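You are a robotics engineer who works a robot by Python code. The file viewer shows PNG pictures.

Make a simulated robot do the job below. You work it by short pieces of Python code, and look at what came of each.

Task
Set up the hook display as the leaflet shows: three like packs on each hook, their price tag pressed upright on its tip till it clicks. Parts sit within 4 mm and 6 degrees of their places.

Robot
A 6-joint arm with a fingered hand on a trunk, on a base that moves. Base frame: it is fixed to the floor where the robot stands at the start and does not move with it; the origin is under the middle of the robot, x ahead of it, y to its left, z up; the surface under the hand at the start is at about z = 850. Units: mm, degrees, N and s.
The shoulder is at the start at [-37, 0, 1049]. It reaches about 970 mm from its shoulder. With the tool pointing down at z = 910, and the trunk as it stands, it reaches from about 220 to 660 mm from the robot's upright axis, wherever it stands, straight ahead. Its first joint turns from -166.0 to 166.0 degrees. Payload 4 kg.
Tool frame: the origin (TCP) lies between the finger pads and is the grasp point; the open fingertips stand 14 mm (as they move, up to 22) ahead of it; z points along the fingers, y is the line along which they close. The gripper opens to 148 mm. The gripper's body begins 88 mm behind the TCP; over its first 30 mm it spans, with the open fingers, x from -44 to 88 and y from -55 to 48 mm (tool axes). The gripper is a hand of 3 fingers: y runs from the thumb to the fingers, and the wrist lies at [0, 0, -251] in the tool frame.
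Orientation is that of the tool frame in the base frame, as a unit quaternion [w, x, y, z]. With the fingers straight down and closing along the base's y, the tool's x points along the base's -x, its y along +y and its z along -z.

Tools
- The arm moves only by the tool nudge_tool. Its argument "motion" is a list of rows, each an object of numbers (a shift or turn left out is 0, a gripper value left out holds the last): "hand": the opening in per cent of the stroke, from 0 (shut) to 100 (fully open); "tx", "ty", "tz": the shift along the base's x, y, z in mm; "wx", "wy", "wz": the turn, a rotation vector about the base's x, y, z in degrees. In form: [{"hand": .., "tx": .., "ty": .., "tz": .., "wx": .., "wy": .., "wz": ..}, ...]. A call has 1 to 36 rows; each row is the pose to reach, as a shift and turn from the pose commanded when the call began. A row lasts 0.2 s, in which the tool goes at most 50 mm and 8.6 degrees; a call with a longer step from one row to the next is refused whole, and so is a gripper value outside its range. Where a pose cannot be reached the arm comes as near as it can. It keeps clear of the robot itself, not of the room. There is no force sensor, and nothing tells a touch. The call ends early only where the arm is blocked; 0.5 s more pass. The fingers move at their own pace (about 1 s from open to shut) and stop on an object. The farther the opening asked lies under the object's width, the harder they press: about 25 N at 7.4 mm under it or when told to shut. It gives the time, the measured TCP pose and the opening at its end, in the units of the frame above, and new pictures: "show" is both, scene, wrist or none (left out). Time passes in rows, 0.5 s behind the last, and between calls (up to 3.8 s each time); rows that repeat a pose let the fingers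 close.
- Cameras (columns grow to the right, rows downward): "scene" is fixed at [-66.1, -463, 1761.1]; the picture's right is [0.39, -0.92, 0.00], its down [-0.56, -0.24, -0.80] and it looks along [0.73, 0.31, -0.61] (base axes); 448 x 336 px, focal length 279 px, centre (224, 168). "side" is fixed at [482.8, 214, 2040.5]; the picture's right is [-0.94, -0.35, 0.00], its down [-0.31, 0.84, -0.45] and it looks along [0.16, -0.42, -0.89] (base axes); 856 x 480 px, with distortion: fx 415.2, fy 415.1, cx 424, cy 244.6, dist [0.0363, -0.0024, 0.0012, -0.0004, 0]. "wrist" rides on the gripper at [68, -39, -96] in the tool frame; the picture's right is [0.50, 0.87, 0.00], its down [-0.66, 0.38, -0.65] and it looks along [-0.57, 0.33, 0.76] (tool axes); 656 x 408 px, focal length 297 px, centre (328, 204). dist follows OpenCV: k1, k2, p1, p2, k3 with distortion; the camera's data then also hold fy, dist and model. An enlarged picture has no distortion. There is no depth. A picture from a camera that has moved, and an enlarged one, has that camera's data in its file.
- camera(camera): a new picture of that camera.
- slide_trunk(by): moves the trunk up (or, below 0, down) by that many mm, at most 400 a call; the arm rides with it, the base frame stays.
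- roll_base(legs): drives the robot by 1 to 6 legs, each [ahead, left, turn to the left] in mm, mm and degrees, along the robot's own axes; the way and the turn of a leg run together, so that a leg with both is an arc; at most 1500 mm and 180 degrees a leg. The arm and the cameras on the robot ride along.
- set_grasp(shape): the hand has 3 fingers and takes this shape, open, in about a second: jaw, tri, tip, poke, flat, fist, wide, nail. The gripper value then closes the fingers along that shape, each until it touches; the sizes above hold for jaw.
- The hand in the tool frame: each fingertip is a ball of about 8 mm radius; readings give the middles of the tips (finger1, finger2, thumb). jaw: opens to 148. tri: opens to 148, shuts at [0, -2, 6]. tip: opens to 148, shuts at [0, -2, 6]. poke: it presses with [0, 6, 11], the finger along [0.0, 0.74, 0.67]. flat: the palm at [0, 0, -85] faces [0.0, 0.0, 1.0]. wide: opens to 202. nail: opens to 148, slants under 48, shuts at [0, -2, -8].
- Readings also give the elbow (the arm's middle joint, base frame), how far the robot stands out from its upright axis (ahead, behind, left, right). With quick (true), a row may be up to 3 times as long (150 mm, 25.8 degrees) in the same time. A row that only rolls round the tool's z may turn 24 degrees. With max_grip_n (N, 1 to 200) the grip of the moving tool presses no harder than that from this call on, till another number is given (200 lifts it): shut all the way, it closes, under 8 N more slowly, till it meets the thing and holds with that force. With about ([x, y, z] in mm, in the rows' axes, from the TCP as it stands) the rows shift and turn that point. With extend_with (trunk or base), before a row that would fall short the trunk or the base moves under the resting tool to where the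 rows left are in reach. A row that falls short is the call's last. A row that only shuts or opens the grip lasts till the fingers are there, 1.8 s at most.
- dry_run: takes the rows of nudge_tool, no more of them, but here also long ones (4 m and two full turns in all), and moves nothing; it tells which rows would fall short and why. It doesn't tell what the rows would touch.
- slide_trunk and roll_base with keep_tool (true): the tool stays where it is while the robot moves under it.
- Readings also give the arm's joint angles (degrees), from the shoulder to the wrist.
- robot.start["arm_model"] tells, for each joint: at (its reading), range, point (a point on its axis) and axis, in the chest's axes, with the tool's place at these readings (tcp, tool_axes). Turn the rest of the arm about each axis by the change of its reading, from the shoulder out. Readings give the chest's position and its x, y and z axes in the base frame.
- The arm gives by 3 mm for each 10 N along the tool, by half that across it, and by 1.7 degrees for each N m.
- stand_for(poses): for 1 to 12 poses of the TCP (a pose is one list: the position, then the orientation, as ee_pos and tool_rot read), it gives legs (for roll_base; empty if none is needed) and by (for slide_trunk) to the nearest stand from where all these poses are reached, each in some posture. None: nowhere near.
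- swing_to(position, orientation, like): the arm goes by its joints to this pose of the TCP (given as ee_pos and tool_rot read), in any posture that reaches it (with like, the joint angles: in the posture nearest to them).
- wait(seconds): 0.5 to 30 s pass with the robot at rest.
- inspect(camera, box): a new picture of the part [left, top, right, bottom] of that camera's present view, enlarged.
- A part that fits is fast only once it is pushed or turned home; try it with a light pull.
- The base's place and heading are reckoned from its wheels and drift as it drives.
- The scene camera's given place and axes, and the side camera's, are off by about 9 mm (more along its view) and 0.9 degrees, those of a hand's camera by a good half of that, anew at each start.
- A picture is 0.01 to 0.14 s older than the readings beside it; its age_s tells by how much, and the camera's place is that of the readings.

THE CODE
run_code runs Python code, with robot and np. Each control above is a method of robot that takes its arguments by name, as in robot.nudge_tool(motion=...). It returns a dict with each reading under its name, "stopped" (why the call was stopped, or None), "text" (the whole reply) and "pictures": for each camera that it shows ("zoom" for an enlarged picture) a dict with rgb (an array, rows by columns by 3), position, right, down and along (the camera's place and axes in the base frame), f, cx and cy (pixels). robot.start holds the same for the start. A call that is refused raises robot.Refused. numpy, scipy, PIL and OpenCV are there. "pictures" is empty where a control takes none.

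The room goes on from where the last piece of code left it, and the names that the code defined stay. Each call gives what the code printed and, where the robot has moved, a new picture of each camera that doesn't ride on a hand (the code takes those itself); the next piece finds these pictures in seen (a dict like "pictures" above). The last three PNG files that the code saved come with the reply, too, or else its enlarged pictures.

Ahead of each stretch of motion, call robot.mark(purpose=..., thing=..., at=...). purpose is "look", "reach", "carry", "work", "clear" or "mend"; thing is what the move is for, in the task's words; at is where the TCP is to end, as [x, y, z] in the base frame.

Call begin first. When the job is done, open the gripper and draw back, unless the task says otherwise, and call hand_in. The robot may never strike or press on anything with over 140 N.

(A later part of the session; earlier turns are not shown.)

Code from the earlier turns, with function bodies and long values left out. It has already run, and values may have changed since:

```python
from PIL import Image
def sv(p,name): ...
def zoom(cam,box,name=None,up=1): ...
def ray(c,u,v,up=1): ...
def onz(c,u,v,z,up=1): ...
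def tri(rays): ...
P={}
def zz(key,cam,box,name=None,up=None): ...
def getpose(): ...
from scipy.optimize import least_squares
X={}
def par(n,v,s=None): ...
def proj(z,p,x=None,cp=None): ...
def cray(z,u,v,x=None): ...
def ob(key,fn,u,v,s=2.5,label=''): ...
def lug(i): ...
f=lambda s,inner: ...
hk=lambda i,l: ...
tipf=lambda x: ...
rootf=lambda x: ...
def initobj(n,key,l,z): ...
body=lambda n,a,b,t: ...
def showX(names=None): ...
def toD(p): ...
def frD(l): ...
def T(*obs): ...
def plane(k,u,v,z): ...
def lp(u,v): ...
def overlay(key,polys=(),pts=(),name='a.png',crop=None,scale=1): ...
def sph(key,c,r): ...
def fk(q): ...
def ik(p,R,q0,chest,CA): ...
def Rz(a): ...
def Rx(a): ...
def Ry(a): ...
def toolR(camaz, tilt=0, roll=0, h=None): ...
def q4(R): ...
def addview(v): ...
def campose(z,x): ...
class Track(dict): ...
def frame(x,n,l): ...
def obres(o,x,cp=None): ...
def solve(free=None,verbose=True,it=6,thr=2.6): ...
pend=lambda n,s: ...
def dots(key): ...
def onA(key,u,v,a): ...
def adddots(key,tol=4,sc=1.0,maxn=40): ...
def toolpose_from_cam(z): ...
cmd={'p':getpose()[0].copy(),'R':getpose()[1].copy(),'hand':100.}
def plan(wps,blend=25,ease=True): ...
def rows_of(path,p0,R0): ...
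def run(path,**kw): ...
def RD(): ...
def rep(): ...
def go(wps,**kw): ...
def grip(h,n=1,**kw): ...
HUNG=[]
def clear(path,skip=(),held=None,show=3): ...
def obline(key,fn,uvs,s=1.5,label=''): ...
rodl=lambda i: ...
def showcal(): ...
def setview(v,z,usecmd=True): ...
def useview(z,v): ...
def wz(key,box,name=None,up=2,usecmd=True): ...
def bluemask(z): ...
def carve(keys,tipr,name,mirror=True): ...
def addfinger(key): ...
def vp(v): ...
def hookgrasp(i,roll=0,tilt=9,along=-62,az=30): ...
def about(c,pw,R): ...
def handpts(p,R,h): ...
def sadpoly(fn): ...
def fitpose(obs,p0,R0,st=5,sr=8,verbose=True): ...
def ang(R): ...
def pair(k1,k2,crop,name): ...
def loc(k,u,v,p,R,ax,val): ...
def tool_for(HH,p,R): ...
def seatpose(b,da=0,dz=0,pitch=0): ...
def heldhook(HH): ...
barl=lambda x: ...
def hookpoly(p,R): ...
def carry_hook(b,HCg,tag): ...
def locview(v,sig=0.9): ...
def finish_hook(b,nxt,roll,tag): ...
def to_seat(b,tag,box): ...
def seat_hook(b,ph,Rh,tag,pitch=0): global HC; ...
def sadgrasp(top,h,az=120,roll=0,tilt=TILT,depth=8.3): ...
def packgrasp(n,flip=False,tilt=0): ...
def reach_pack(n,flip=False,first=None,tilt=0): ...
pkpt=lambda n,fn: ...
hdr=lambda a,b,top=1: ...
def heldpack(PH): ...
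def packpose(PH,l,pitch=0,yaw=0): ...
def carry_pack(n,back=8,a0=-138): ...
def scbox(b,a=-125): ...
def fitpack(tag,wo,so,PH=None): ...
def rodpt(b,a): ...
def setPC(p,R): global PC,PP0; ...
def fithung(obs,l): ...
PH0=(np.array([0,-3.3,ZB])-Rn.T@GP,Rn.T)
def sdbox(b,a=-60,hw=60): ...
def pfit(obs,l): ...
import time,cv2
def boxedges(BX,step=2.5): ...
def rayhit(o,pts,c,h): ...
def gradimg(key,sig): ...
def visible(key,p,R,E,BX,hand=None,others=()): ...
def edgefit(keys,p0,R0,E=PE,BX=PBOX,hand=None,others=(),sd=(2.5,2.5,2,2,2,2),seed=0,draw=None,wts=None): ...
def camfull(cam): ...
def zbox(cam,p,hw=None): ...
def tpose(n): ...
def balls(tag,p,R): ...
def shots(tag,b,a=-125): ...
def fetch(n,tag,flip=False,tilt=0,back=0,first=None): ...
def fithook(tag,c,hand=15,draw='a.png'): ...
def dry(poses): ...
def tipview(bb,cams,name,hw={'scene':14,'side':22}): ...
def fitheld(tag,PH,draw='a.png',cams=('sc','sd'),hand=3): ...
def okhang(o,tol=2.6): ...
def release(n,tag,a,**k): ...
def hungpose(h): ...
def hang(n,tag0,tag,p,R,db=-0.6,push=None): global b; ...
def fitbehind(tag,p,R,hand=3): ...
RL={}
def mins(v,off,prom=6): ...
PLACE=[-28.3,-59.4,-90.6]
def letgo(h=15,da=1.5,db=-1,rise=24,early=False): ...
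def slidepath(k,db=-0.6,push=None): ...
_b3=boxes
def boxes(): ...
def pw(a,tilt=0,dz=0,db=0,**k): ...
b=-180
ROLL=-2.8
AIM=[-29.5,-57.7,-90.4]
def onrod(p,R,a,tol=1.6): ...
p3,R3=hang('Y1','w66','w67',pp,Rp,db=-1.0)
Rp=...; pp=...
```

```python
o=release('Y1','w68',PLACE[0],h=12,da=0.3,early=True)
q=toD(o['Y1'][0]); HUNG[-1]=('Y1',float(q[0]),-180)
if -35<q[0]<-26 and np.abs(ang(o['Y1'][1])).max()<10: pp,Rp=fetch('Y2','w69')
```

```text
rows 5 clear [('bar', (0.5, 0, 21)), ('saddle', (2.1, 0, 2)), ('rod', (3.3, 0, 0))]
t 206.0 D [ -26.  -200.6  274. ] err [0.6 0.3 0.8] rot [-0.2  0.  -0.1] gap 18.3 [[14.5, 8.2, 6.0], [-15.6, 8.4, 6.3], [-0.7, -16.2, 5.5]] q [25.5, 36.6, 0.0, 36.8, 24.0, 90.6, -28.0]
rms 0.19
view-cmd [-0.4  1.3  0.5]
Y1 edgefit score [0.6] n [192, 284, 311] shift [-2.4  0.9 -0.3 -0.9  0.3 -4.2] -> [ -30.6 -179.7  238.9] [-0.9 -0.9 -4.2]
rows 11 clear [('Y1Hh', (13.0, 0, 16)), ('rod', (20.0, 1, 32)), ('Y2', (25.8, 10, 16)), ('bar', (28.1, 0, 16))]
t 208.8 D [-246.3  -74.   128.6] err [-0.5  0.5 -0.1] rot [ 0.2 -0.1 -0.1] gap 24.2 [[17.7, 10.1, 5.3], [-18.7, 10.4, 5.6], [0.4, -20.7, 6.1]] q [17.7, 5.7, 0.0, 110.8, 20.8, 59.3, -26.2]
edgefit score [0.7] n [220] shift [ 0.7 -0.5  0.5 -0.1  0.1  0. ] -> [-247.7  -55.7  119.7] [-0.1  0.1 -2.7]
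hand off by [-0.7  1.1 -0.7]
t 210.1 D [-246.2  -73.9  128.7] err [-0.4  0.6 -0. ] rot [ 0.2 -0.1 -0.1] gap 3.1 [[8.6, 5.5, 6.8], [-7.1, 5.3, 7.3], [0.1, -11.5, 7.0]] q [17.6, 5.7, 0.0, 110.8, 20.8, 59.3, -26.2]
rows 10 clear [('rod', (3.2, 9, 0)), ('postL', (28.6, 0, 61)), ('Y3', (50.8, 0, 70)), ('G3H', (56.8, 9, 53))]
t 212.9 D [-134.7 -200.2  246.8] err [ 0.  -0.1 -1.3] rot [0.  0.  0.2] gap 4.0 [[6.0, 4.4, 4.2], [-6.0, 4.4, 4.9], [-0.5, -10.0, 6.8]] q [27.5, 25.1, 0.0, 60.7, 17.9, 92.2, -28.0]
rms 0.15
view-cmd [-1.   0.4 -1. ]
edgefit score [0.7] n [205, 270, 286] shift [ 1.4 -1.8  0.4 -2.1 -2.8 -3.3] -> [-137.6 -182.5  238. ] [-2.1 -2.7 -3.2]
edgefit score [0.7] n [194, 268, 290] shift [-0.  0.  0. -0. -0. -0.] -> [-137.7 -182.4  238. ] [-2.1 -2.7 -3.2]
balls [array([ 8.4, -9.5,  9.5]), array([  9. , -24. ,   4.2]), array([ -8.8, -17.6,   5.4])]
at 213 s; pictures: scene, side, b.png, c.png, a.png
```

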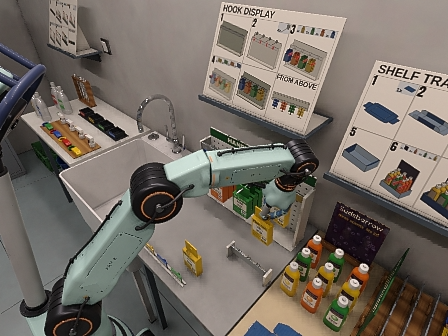

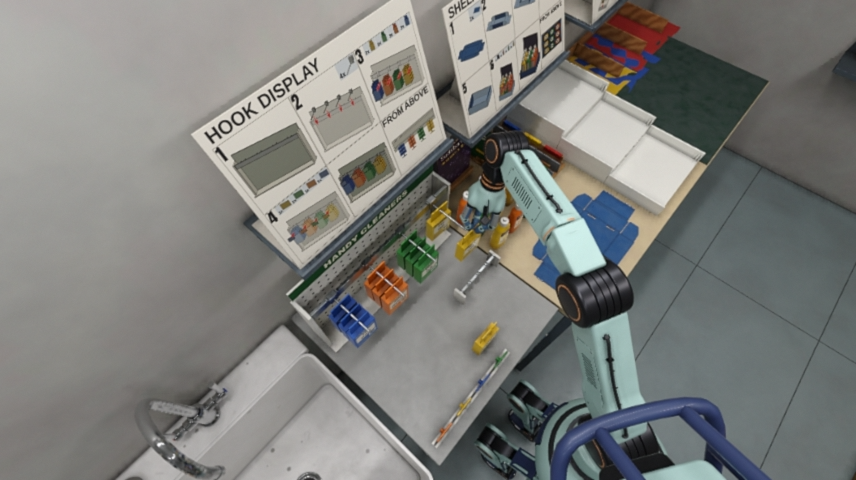

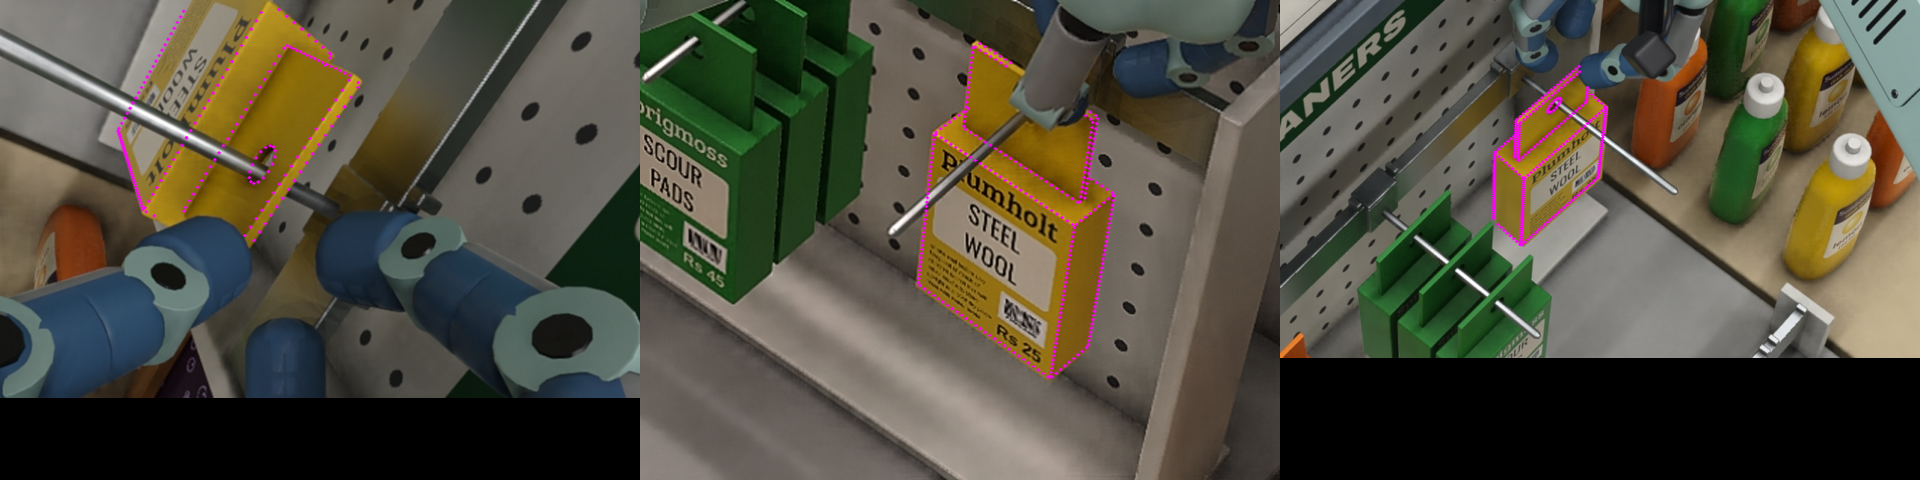

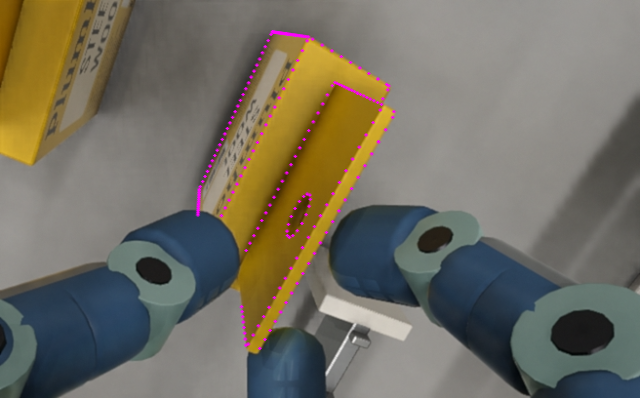

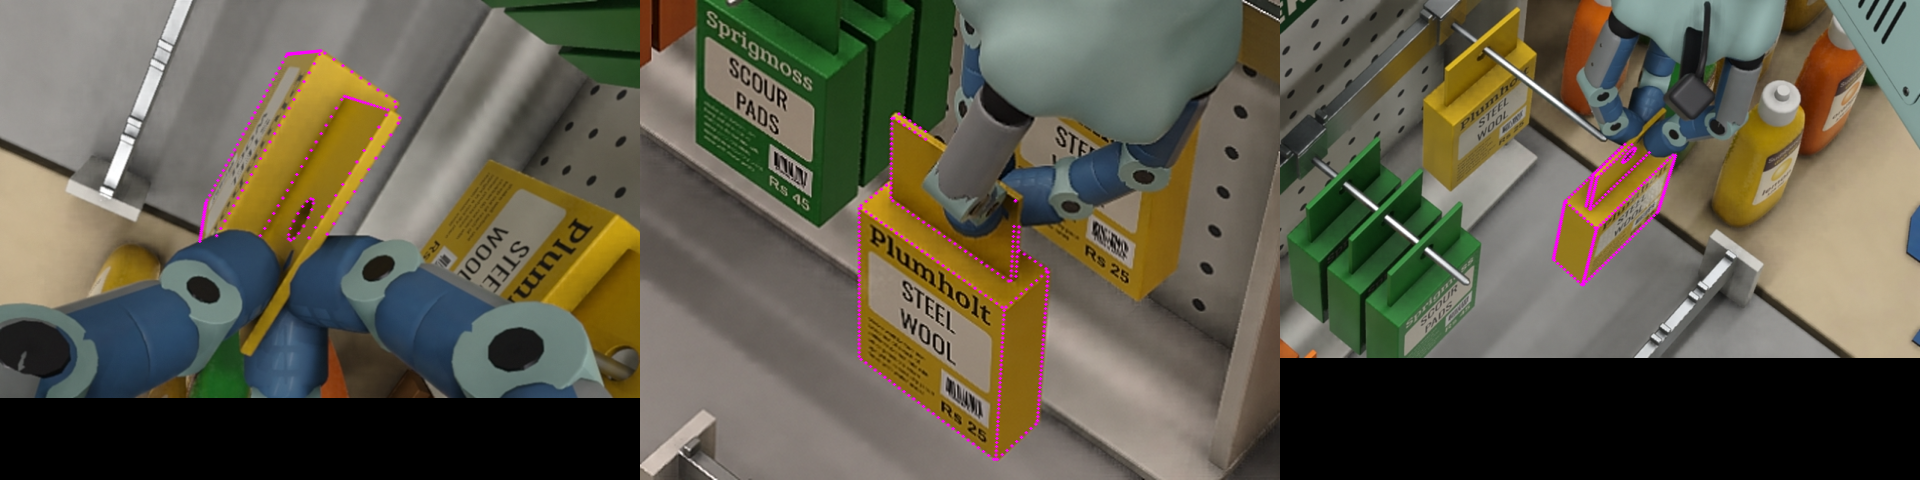

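```python
BIAS=np.array([-0.5,0.4,0]); ROLL=-2.1; AIM=[-29.5,-57.5,-90.5]
def slidepath(k,db=-0.6,push=None):
    w=[pw(-129,db=db,dz=.2,v=8),pw(-113,db=db,dz=.2,v=6)]
    if k==1: w+=[pw(-88,1,0,db,v=15),pw(-67,4.5,-0.5,db,v=12),pw(push or AIM[1],5.3,-1.0,db,v=6)]
    if k==2: w+=[pw(-98,0,0.2,db,v=10),pw(AIM[2],0,-0.4,db,v=6)]
    return plan(w,blend=4,ease=False)
p3,R3=hang('Y2','w69','w70',pp,Rp,db=-1.1)
if onrod(p3,R3,AIM[1]):
    o=release('Y2','w71',PLACE[1],h=14,da=1.2)
    if okhang(o): pp,Rp=fetch('Y3','w72')
```

```text
rows 9 clear [('rod', (1.4, 1, 0)), ('Y1Hh', (4.5, 8, 18)), ('shelf', (10.8, 8, 50)), ('shelf2', (18.0, 8, 48))]
t 215.2 D [ -54.6 -199.2  250.2] err [-0.   0.1  1. ] rot [-0.  -0.2 -0.1] gap 3.6 [[7.2, 3.8, 4.9], [-6.0, 4.4, 4.9], [-0.5, -10.0, 6.8]] q [24.8, 39.1, 0.0, 34.9, 20.0, 98.3, -26.0]
rms 0.25
view-cmd [-1.   0.4  0.3]
edgefit score [0.6] n [194, 272, 287] shift [-0.4  0.1 -0.4 -0.3  0.8  1.1] -> [ -58.  -181.7  239.8] [-2.4 -7.4  1. ]
edgefit score [0.6] n [194, 272, 286] shift [ 0. -0. -0.  0.  0.  0.] -> [ -57.9 -181.7  239.8] [-2.4 -7.4  1. ]
balls [array([ 7.7, -8.4,  9.7]), array([  8.8, -24.3,   4.7]), array([ -8.9, -17.5,   5.6])]
to aim [-0.4 -1.  -0.5]
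rows 6 clear [('rod', (2.3, 0, 0)), ('Y1Hh', (2.5, 2, 16)), ('shelf', (9.5, 3, 50))]
t 217.4 D [ -53.5 -201.5  273.6] err [ 1.1 -0.7  0.4] rot [ 0.  -0.3 -0.3] gap 20.9 [[15.8, 9.4, 5.8], [-15.6, 10.1, 5.1], [0.2, -18.1, 6.6]] q [25.1, 43.0, 0.0, 23.3, 20.6, 105.5, -23.5]
rms 0.22
view-cmd [-0.2 -0.1 -0.4]
Y1 edgefit score [0.7] n [106, 112, 209] shift [ 0.2  1.5  0.2 -1.6 -0.1  1.9] -> [ -30.5 -179.1  239.5] [-1.6 -1.3  1.8]
Y2 edgefit score [0.7] n [215, 296, 313] shift [-0.1 -0.9  0.1  0.3  0.2  0. ] -> [ -59.5 -181.6  238.7] [ 0.3 -1.   0. ]
rows 12 clear [('Y2Hh', (10.8, 0, 16)), ('rod', (23.1, 0, 32)), ('shelf', (23.6, 0, 50)), ('Y3', (25.8, 11, 16))]
t 220.3 D [-320.9  -60.3  130.6] err [-0.   0.1  1.9] rot [ 0.1 -0.3 -0. ] gap 24.9 [[16.2, 10.1, 5.5], [-18.4, 10.0, 6.4], [-0.1, -20.0, 5.8]] q [19.2, -4.4, 0.0, 124.4, 21.4, 56.7, -30.5]
edgefit score [0.6] n [222] shift [ 0.9 -0.8  0.2  0.1 -0.2  0. ] -> [-323.1  -42.   119.5] [ 0.1 -0.3 -1.3]
hand off by [-0.9  1.   0.8]
t 221.6 D [-320.8  -60.3  130.5] err [0.1 0.1 1.8] rot [ 0.1 -0.3 -0. ] gap 3.7 [[9.3, 6.8, 6.4], [-6.8, 4.2, 6.2], [-0.3, -13.1, 6.1]] q [19.2, -4.4, 0.0, 124.4, 21.4, 56.7, -30.5]
rows 11 clear [('rod', (3.2, 10, 0)), ('Y2H', (53.6, 10, 56)), ('Y2Hh', (53.9, 10, 22)), ('G3H', (56.8, 10, 53))]
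t 224.7 D [-134.5 -199.8  247.8] err [ 0.2  0.3 -0.3] rot [ 0.  -0.1 -0.1] gap 3.1 [[6.1, 3.5, 4.2], [-6.0, 3.3, 4.6], [-0.3, -9.5, 6.6]] q [27.6, 24.9, 0.0, 60.8, 18.2, 92.2, -27.9]
rms 0.22
view-cmd [-1.1  0.4  0.3]
edgefit score [0.6] n [205, 270, 287] shift [ 0.7 -2.  -1.3 -2.8 -2.4 -2.1] -> [-138.5 -182.5  237.7] [-2.7 -2.4 -2.1]
edgefit score [0.7] n [195, 271, 291] shift [ 0.   0.  -0.1 -0.1 -0.  -0. ] -> [-138.4 -182.5  237.6] [-2.8 -2.4 -2.2]
balls [array([ 7.9, -9.7, 11.2]), array([  8.1, -24.4,   6.1]), array([ -8. , -17.3,   7.1])]
at 225 s; pictures: scene, side, b.png, c.png, a.png
```

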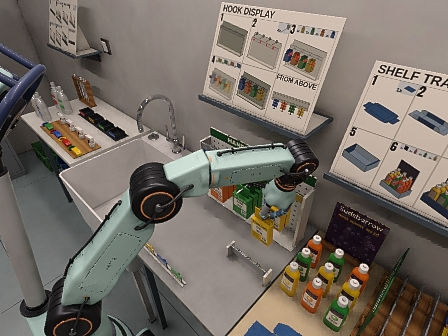

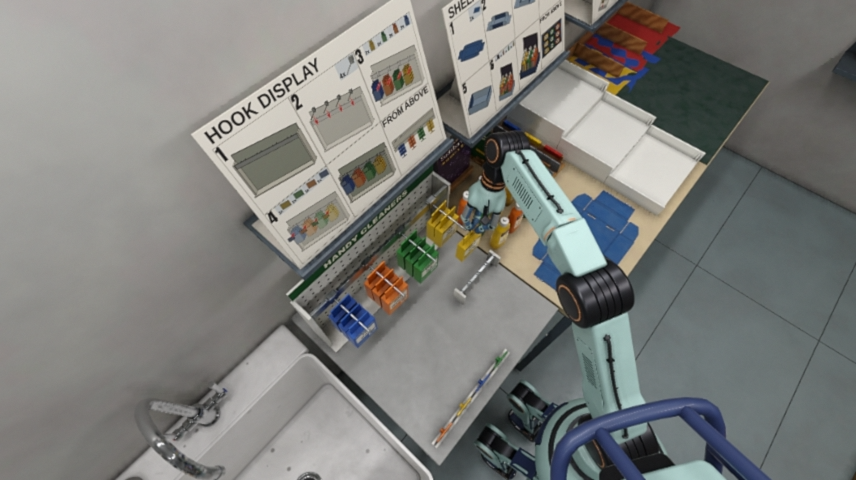

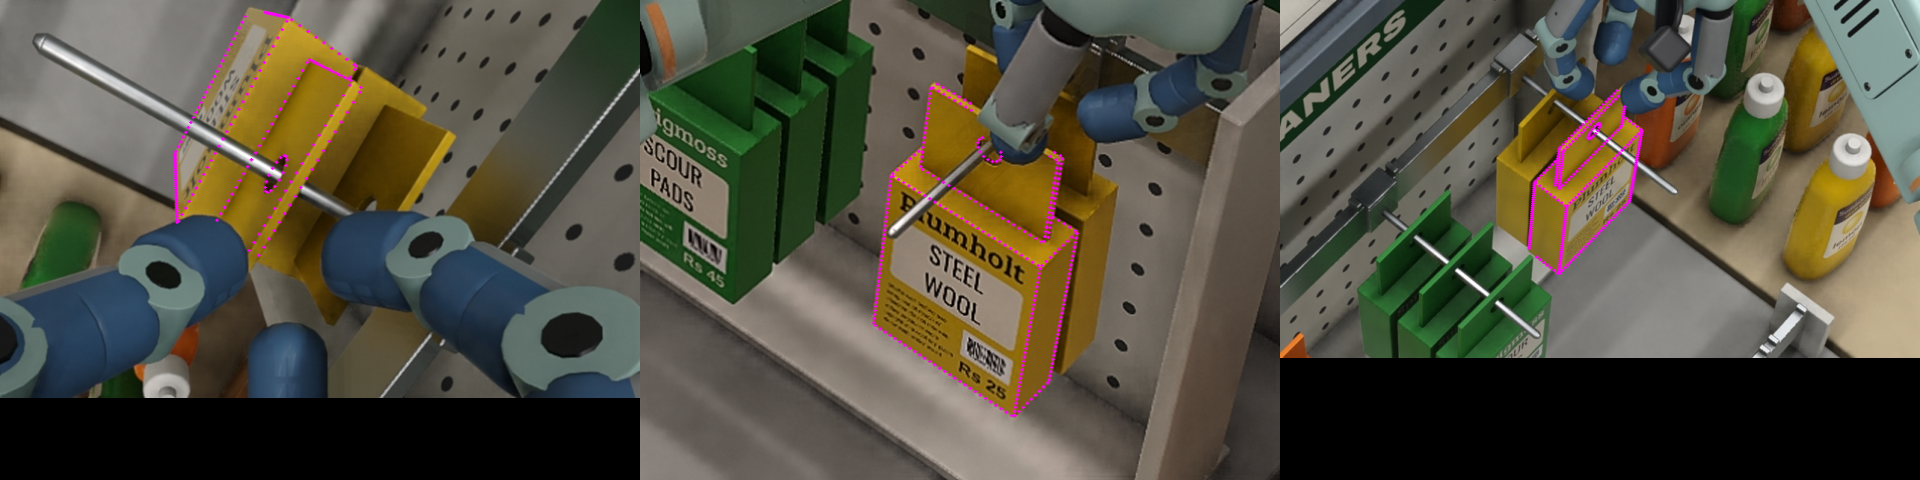

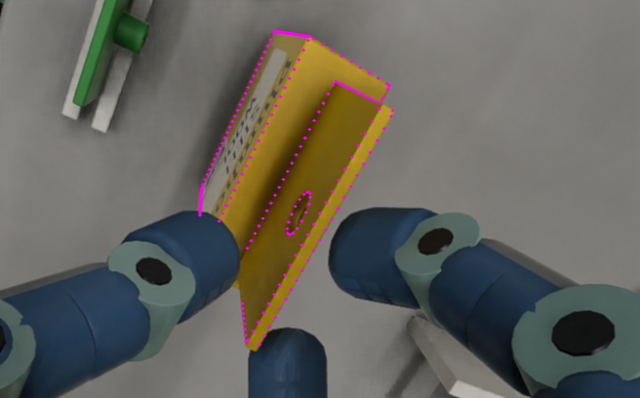

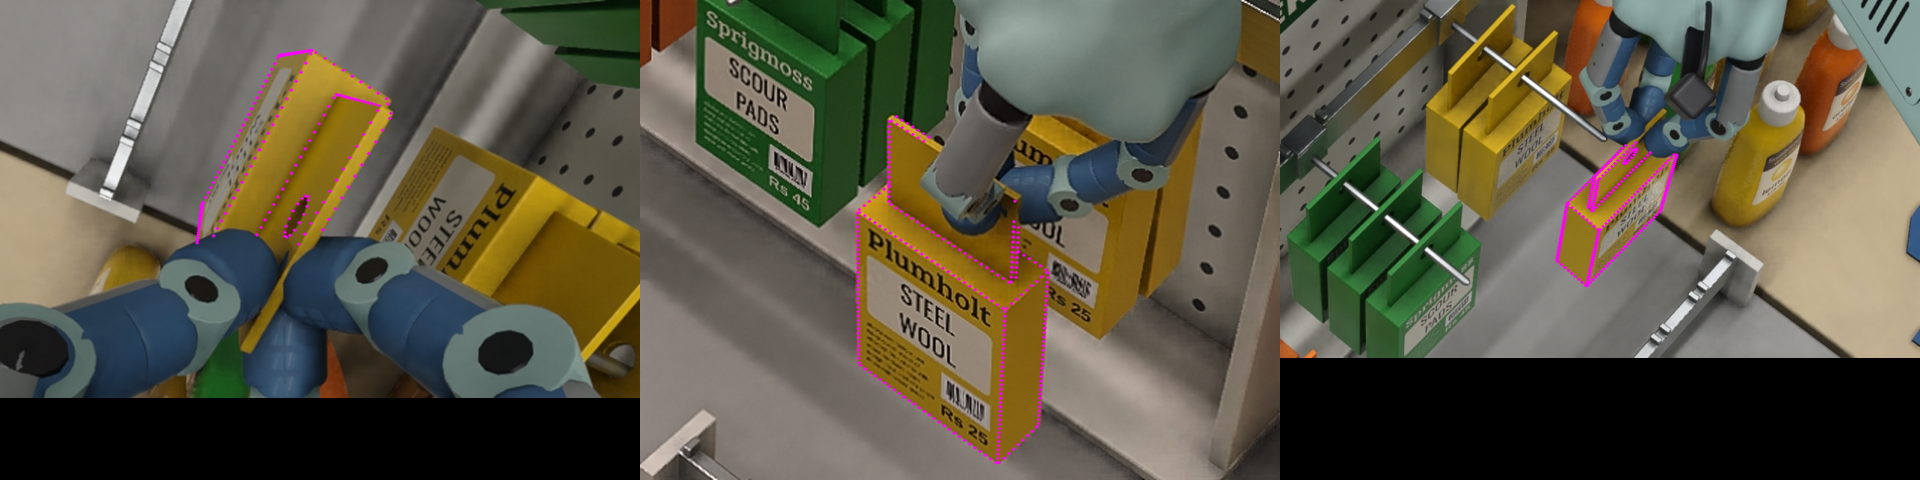

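```python
HUNG[-1]=('Y2',-59.5,-180); ROLL=-1.5; AIM[2]=-90.2
p3,R3=hang('Y3','w72','w73',pp,Rp,db=-0.8)
if onrod(p3,R3,AIM[2]):
    o=release('Y3','w74',PLACE[2],h=13,da=1.0,db=-1.2)
    zz('tg_sc','scene',zbox('scene',frD([-390,10,20]),30),'a.png',up=2.4); zz('tg_sd','side',zbox('side',frD([-390,90,20]),72),'c.png',up=1.6)
```

```text
rows 7 clear [('rod', (2.0, 0, 0)), ('Y2Hh', (6.7, 6, 19)), ('shelf', (23.2, 6, 51)), ('shelf2', (27.4, 6, 48))]
t 226.5 D [ -86.6 -199.3  249.9] err [-0.5  0.   0.6] rot [-0.  -0.1 -0.1] gap 3.3 [[5.5, 3.1, 4.9], [-6.8, 3.1, 5.1], [0.2, -10.8, 5.9]] q [25.7, 36.4, 0.0, 40.1, 19.2, 101.3, -25.2]
rms 1.47
  w73_all dots 30 max px 9.4
view-cmd [-1.7  0.6  0.5]
edgefit score [0.6] n [195, 273, 284] shift [-0.4 -0.1 -0.  -0.3 -0.3  0.7] -> [ -91.5 -181.5  239.2] [-1.9 -2.7  0.8]
edgefit score [0.6] n [194, 273, 285] shift [ 0. -0.  0.  0. -0.  0.] -> [ -91.5 -181.6  239.3] [-1.9 -2.7  0.8]
balls [array([  7.8, -10.1,  10.3]), array([  8. , -25. ,   5.2]), array([ -9. , -16.9,   7.9])]
to aim [-1.3 -0.7 -0.2]
rows 6 clear [('rod', (1.8, 0, 0)), ('Y2Hh', (5.6, 2, 16)), ('shelf', (23.0, 2, 51))]
t 228.7 D [ -86.4 -201.   273.5] err [-0.3  0.2  0.2] rot [-0.  -0.1 -0.1] gap 18.9 [[15.4, 8.1, 6.6], [-15.0, 9.4, 6.0], [0.0, -16.7, 5.5]] q [26.0, 38.8, 0.0, 31.6, 19.7, 107.1, -23.4]
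rms 0.57
  w74_all dots 28 max px 4.0
view-cmd [-1.6  0.4  0.4]
Y1 edgefit score [0.7] n [59, 90, 224] shift [ 0.2  1.7  0.  -1.7 -0.2  1.9] -> [ -30.4 -178.9  239.3] [-1.7 -1.4  1.9]
Y2 edgefit score [0.7] n [109, 144, 230] shift [ 0.  -0.7  0.1  0.2 -0.2  0.3] -> [ -59.5 -181.5  238.7] [ 0.2 -1.4  0.3]
Y3 edgefit score [0.6] n [223, 301, 320] shift [-1.9 -0.2 -0.2 -0.6  0.2 -1. ] -> [ -92.5 -181.1  237.4] [-0.6 -1.  -1. ]
at 229 s; pictures: scene, side, b.png, a.png, c.png
```

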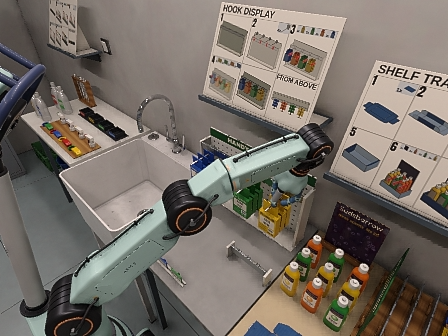

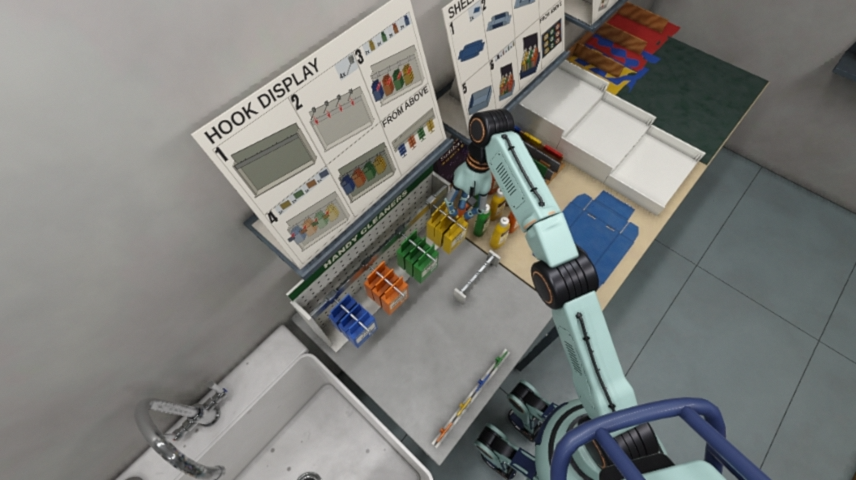

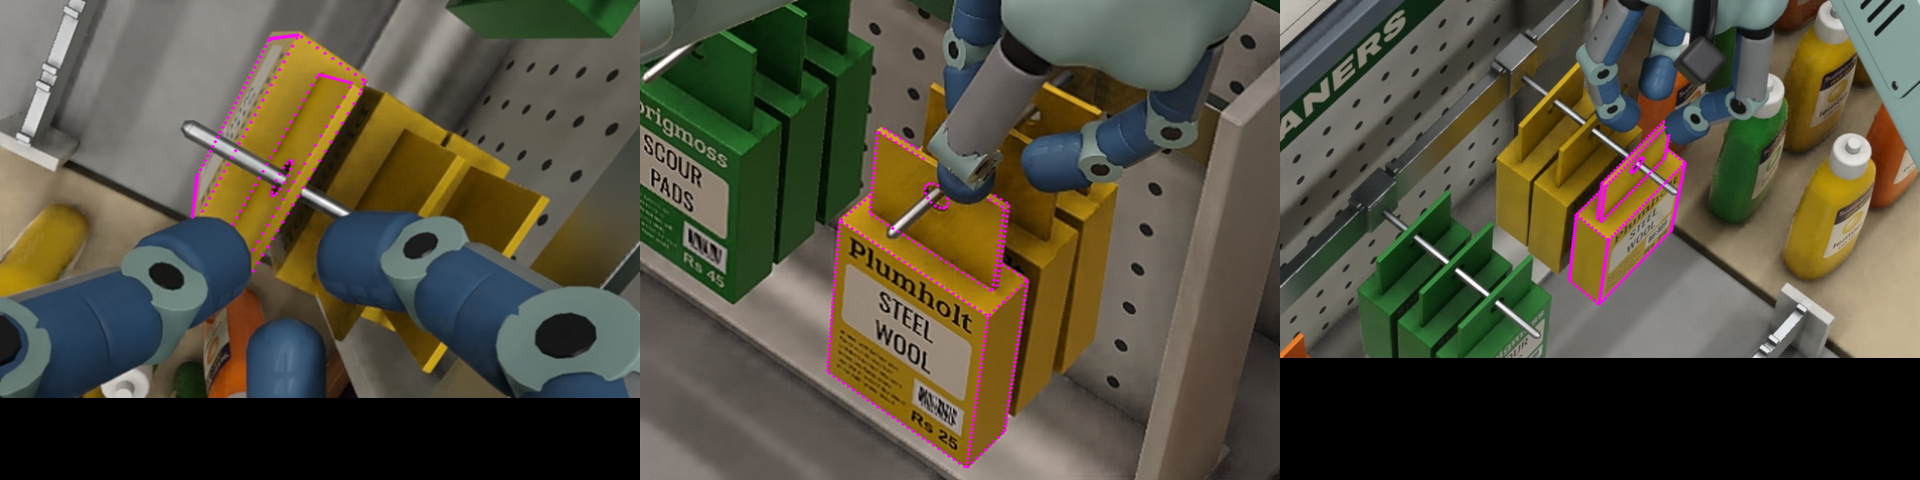

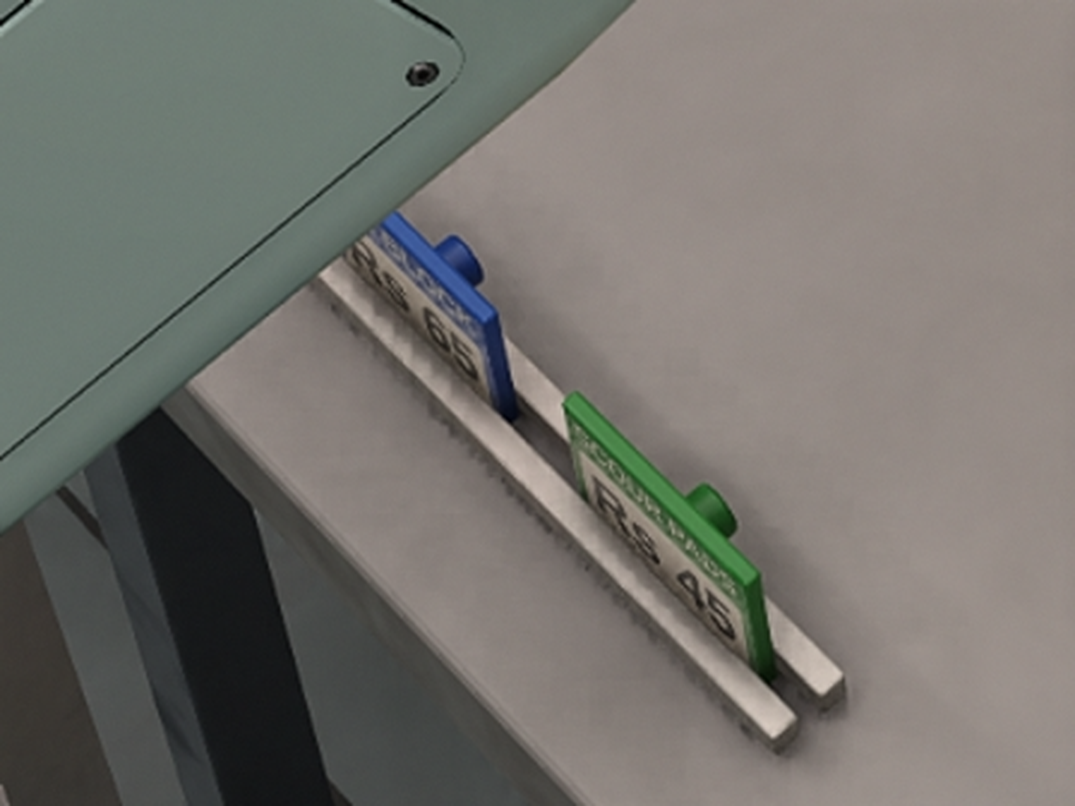

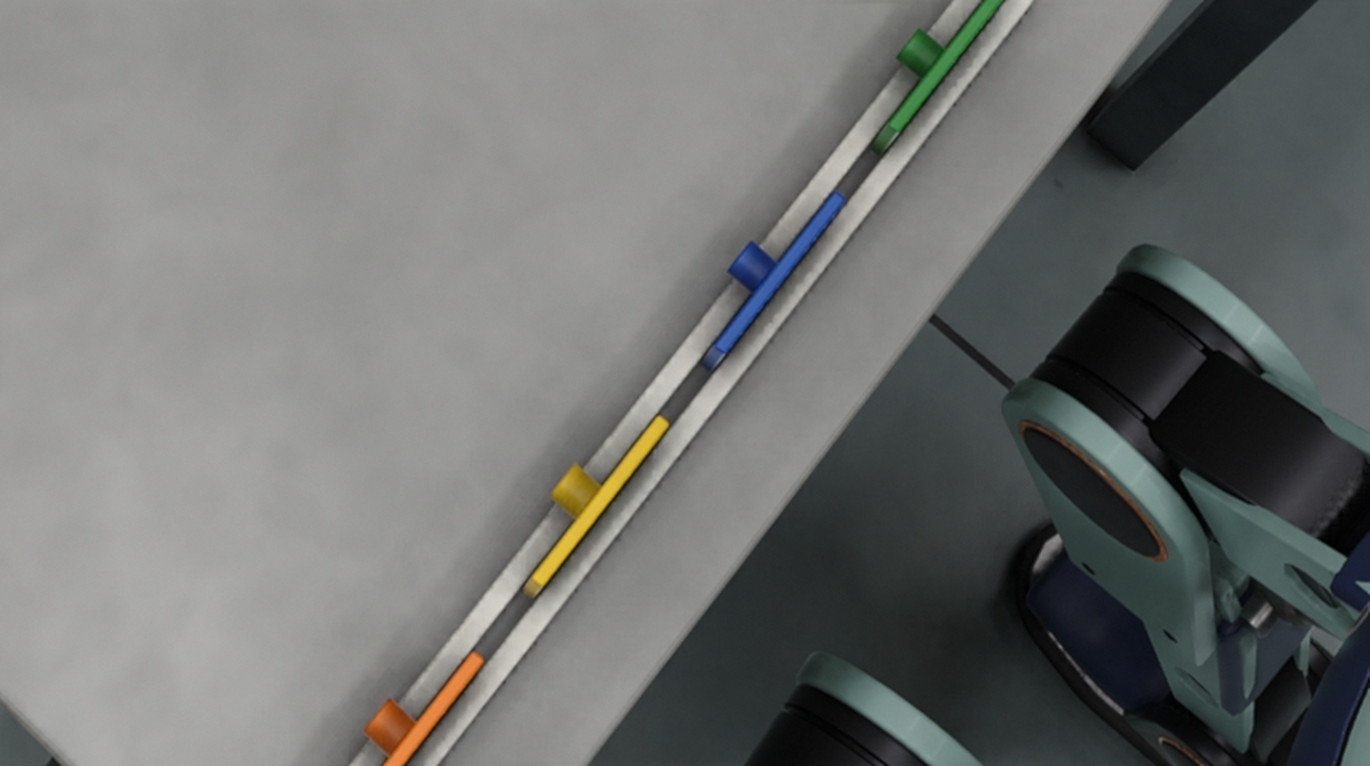

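```python
HUNG.pop(); b=-180
p_h=pw(AIM[2],0,-0.4,-0.8)['p']; R_h=cmd['R']
g=p_h+RD()@[-0.6,0.2,-0.6]
path=plan([dict(p=g+RD()@[0,-1,10],v=12),dict(p=g,v=8)],blend=3,ease=False); clear(path)
robot.mark(purpose='mend',thing='yellow pack',at=list(map(float,g+RD()@[2.7,0,0])))
run(path); grip(0,max_grip_n=8); go([dict(p=g+RD()@[2.7,0,0.2],v=3)],ease=False)
o=release('Y3','w75',PLACE[2],h=13,da=1.0,db=-1.2)
```

```text
rows 3 clear [('rod', (1.2, 2, 0)), ('Y2Hh', (6.5, 2, 17)), ('shelf', (23.5, 2, 51))]
t 229.8 D [ -87.2 -198.8  248.2] err [-0.5  0.3 -0.5] rot [ 0.1 -0.2 -0.1] gap 18.8 [[15.4, 8.1, 6.6], [-15.0, 9.4, 6.0], [0.0, -16.7, 5.5]] q [25.6, 36.3, 0.0, 40.6, 19.3, 100.9, -25.3]
t 230.9 D [ -87.1 -198.8  247.7] err [-0.4  0.4 -1. ] rot [ 0.1 -0.2 -0.1] gap 5.1 [[5.5, 5.0, 6.9], [-8.6, 4.8, 5.8], [-0.4, -13.9, 6.4]] q [25.6, 36.3, 0.0, 40.7, 19.2, 100.8, -25.3]
t 231.4 D [ -83.1 -200.1  247.8] err [ 0.9 -0.9 -1.1] rot [-0.1 -0.1 -0.1] gap 3.8 [[5.9, 3.0, 5.2], [-6.0, 3.8, 4.9], [-0.3, -11.7, 5.1]] q [25.5, 37.1, 0.0, 39.2, 19.2, 101.5, -24.9]
rows 6 clear [('rod', (1.4, 0, 0)), ('Y2Hh', (3.6, 2, 0)), ('shelf', (21.4, 3, 50))]
t 233.7 D [ -83.1 -201.5  273.2] err [ 0.9 -0.5  0.3] rot [-0.1 -0.1 -0.1] gap 19.2 [[15.9, 9.1, 6.3], [-14.9, 9.4, 6.5], [-0.1, -17.2, 6.4]] q [25.9, 40.0, 0.0, 29.5, 19.8, 108.0, -22.9]
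rms 0.16
view-cmd [-0.5  0.5  0.3]
Y1 edgefit score [0.7] n [59, 88, 219] shift [ 0.2  1.7  0.1 -1.6 -0.2  1.9] -> [ -30.4 -178.9  239.4] [-1.7 -1.4  1.9]
Y2 edgefit score [0.7] n [119, 147, 230] shift [ 0.1 -0.7  0.2  0.2 -0.2  0.2] -> [ -59.4 -181.5  238.7] [ 0.2 -1.4  0.3]
Y3 edgefit score [0.7] n [249, 307, 316] shift [ 1.  -0.5 -0.2  0.3  0.3  2.4] -> [ -89.6 -181.4  237.5] [ 0.3 -0.9  2.4]
at 234 s; pictures: scene, side, b.png
```

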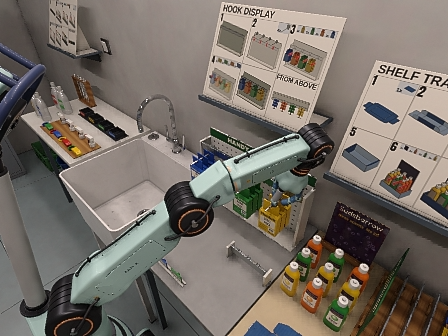

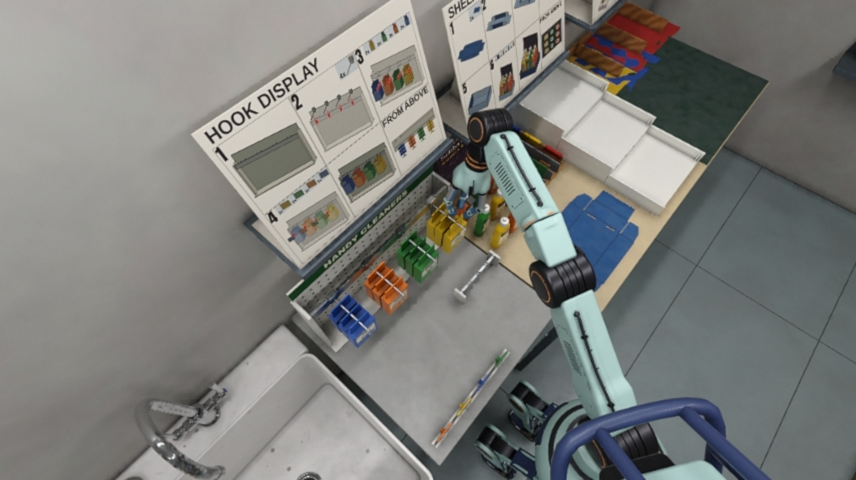

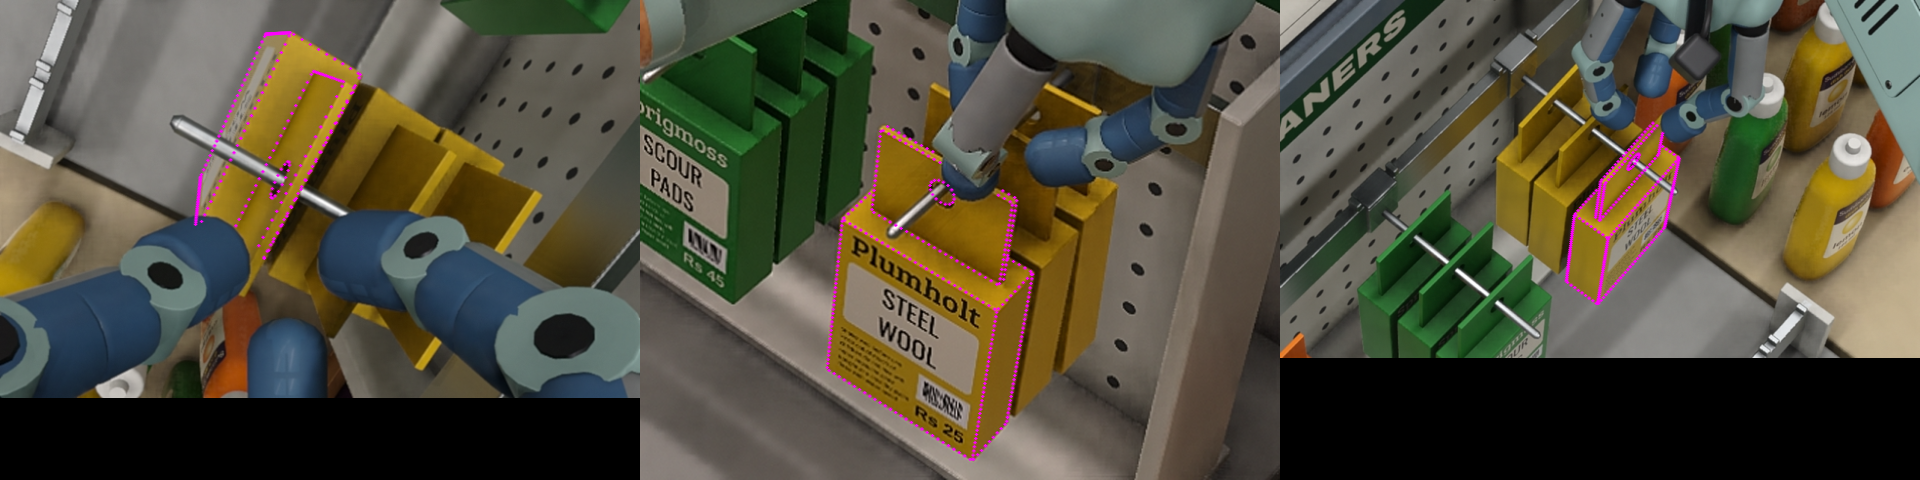

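```python
HUNG[-1]=('Y3',-89.6,-180)
def crop(key,c,hw,sc,hh=None):
    z=P[key]; hh=hh or hw; u,v=c[0]/z['up'],c[1]/z['up']; M=np.array([[sc,0,-(u-hw)*sc+0.5*sc-0.5],[0,sc,-(v-hh)*sc+0.5*sc-0.5]])
    im=cv2.warpAffine(z['rgb'],M,(int(2*hw*sc),int(2*hh*sc)),flags=cv2.INTER_CUBIC)
    zc=dict(z); zc['rgb']=im; zc['up']=1; zc['f']=z['f']*sc; zc['cx']=(z['cx']-(u-hw))*sc; zc['cy']=(z['cy']-(v-hh))*sc; return zc
cg=frame(X,'Tg',[0,0,20]); print(toD(cg))
zz('tgg_sc','scene',zbox('scene',cg,12)); zz('tgg_sd','side',zbox('side',cg,24))
P['c1']=crop('tgg_sc',proj(P['tgg_sc'],cg),160,2); P['c2']=crop('tgg_sd',proj(P['tgg_sd'],cg),230,640/460)
P['c3']=crop('w72p_z',proj(P['w72p_z'],cg),80,4); P['c4']=crop('w54p_z',proj(P['w54p_z'],cg),80,4); P['c5']=crop('w50p_z',proj(P['w50p_z'],cg),80,4)
cy_=frame(X,'Ty',[0,0,20]); P['c6']=crop('w44p_z',proj(P['w44p_z'],cy_),80,4)
Image.fromarray(np.vstack([np.hstack([P[k]['rgb'][:639,:639] for k in r]) for r in (('c1','c2','c3'),('c4','c5','c6'))])).save('a.png')
Image.fromarray(RL['lf_sd'][700:900,700:980]).resize((840,600),Image.BICUBIC).save('b.png')
```

```text
[-389.3  -29.4   20. ]
at 234 s; pictures: a.png, b.png
```

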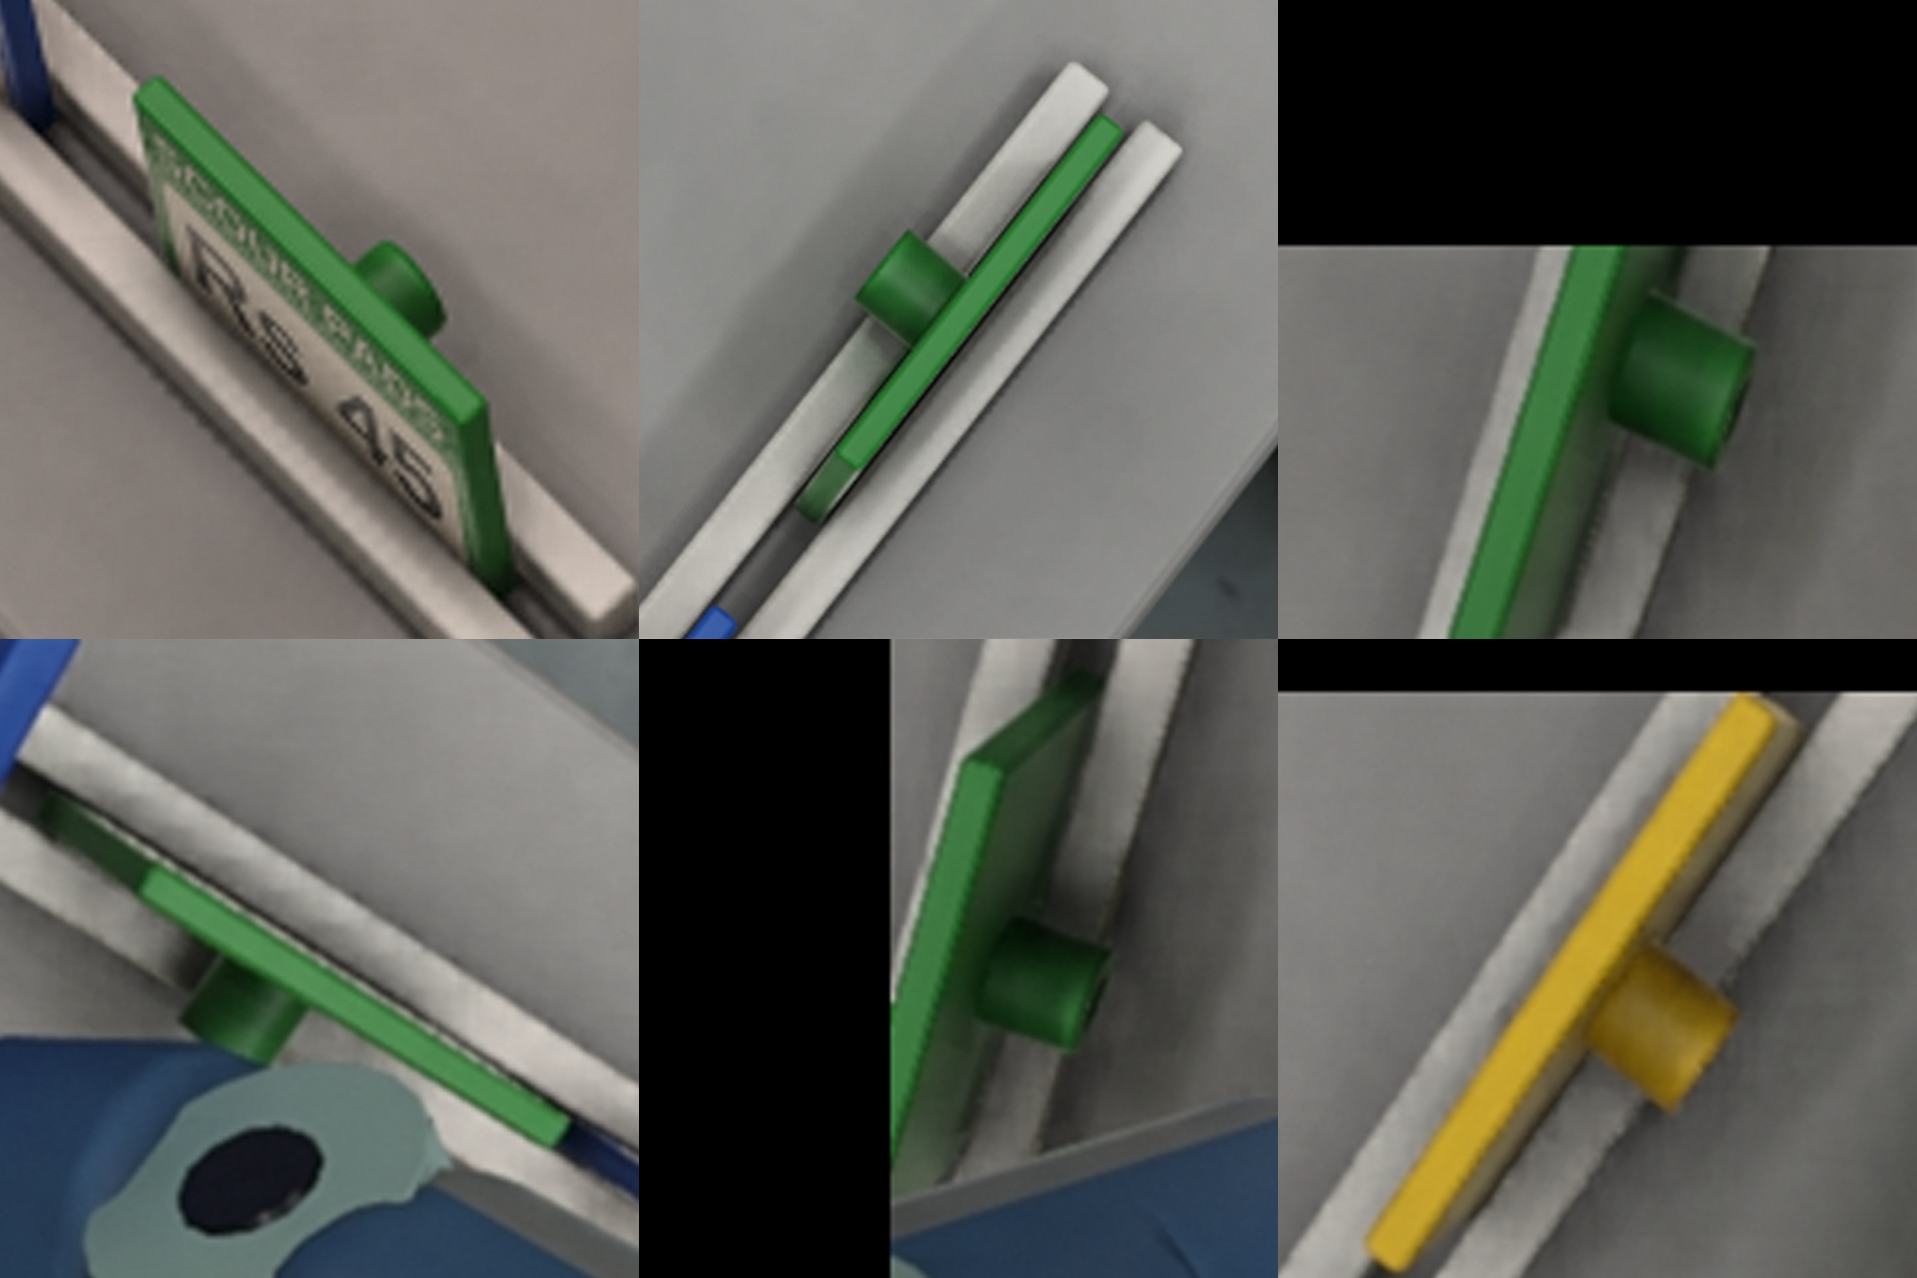

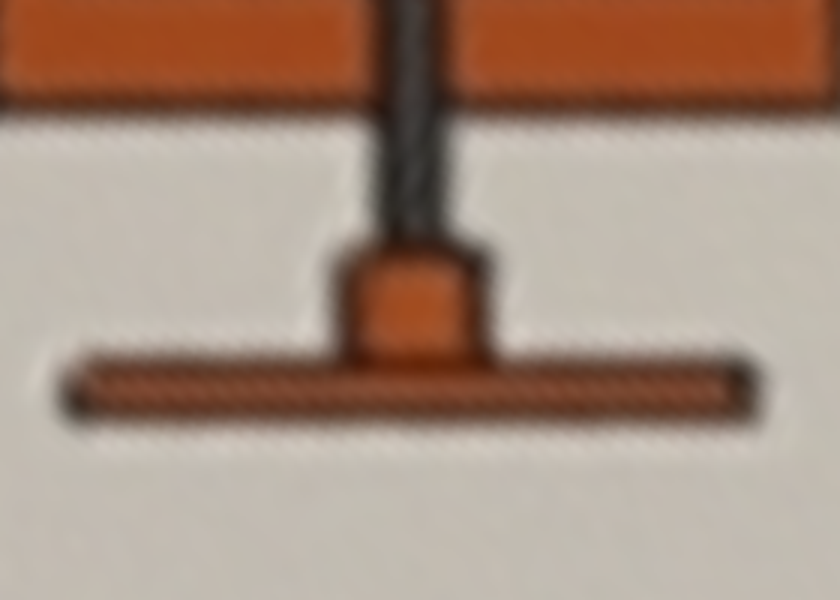

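```python
TO={'c1':dict(tlf=(133,97),tlb=(158,75),trf=(465,424),trb=(488,403),brb=(515,582)),
'c2':dict(trb=(462,113),trf=(485,131),tlb=(199,453),tlf=(221,471),blb=(157,506),blf=(179,524),mr=(271,230),ml=(216,298)),
'c3':dict(ml=(478,347),mr=(434,469),sl=(375,294),sr=(333,420)),
'c5':dict(tlf=(324,119),tlb=(364,131),blf=(431,32),blb=(465,42),ml=(474,312),mr=(433,413),sl=(378,280),sr=(340,381)),
'c4':dict(trf=(152,228),trb=(138,250),tlf=(571,484),tlb=(555,510),brf=(52,155),brb=(39,176),mr=(181,378))}
ARC={'c1':[(387,241),(415,262),(435,292),(445,320)]}
def tagfeat(k,g,ol):
    w,t,top,bot,ls,rs=g
    if len(k)==3: return np.array([t/2*(1 if k[2]=='b' else -1),w*(1 if k[1]=='l' else -1),top if k[0]=='t' else -bot])
    c=np.array([ls if k[0]=='m' else t/2,0,0]); n=np.cross([1,0,0],c-ol); n/=np.linalg.norm(n); n*=np.sign(n[1])*(1 if k[1]=='l' else -1); return c+rs*n
def res(v):
    g=v[:6]; p=frD(v[6:9]); R=RD()@Rz(v[9])@Ry(v[10]); r=[v[10]/1.0,(v[8]-g[3])/0.5]
    for i,(key,d) in enumerate(TO.items()):
        z=P[key]; dp=v[11+3*i:14+3*i]; r+=list(dp/(0.4 if i<2 else 1.3)); o=campose(z,X)[0]; ol=R.T@(o-p-dp)
        for k,uv in d.items(): r+=list((proj(z,p+dp+R@tagfeat(k,g,ol))-uv)/3)
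        for uv in ARC.get(key,[]):
            t_=np.linspace(0,2*np.pi,400); c=proj(z,p+dp+np.c_[0*t_+g[4],g[5]*np.cos(t_),g[5]*np.sin(t_)]@R.T); r.append(np.linalg.norm(c-uv,axis=1).min()/3)
    return np.array(r)
s=least_squares(res,np.r_[28,3.5,13,22,11,5.5,-389.3,-29.4,22,0,0,np.zeros(15)],loss='soft_l1',diff_step=None)
np.set_printoptions(precision=2); print(s.x[:11]); print(np.sqrt(np.diag(np.linalg.inv(s.jac.T@s.jac)))[:11]); print(np.round(s.fun,1)); np.set_printoptions(precision=1)
```

```text
[  27.77    3.26   20.42   13.82   11.26    5.58 -389.18  -30.21   14.03
    0.33   -0.12]
[0.12 0.15 0.43 0.56 0.14 0.11 0.31 0.33 0.62 0.18 0.28]
[-0.1  0.4 -0.2  0.7  0.1  0.1 -0.5 -0.2  0.3  0.2 -0.2  0.6 -0.2  1.7
 -0.2  0.4  0.8  0.3  0.1 -0.1  0.  -0.   0.3 -0.3 -0.3 -0.6 -0.1 -0.1
 -0.3 -0.2  0.2  0.2 -0.2  0.   0.   0.2  0.3  0.8  0.2 -0.9 -0.4  0.6
  0.3  0.6  0.7 -0.5 -0.5 -0.8 -0.5 -0.  -1.   0.4  0.4 -0.3  0.   0.7
  0.9 -0.3  0.6  0.9 -0.3  0.   0.2  0.3 -0.9 -1.3 -1.7 -0.6  1.2 -0.4
  0.6  1.5 -1.1 -0.4  1.6  0.2 -0.5 -1.1 -0.4  0.5 -0.8 -0.7  1.   0.2
  0.5]
at 234 s; pictures: none, as the robot has not moved
```

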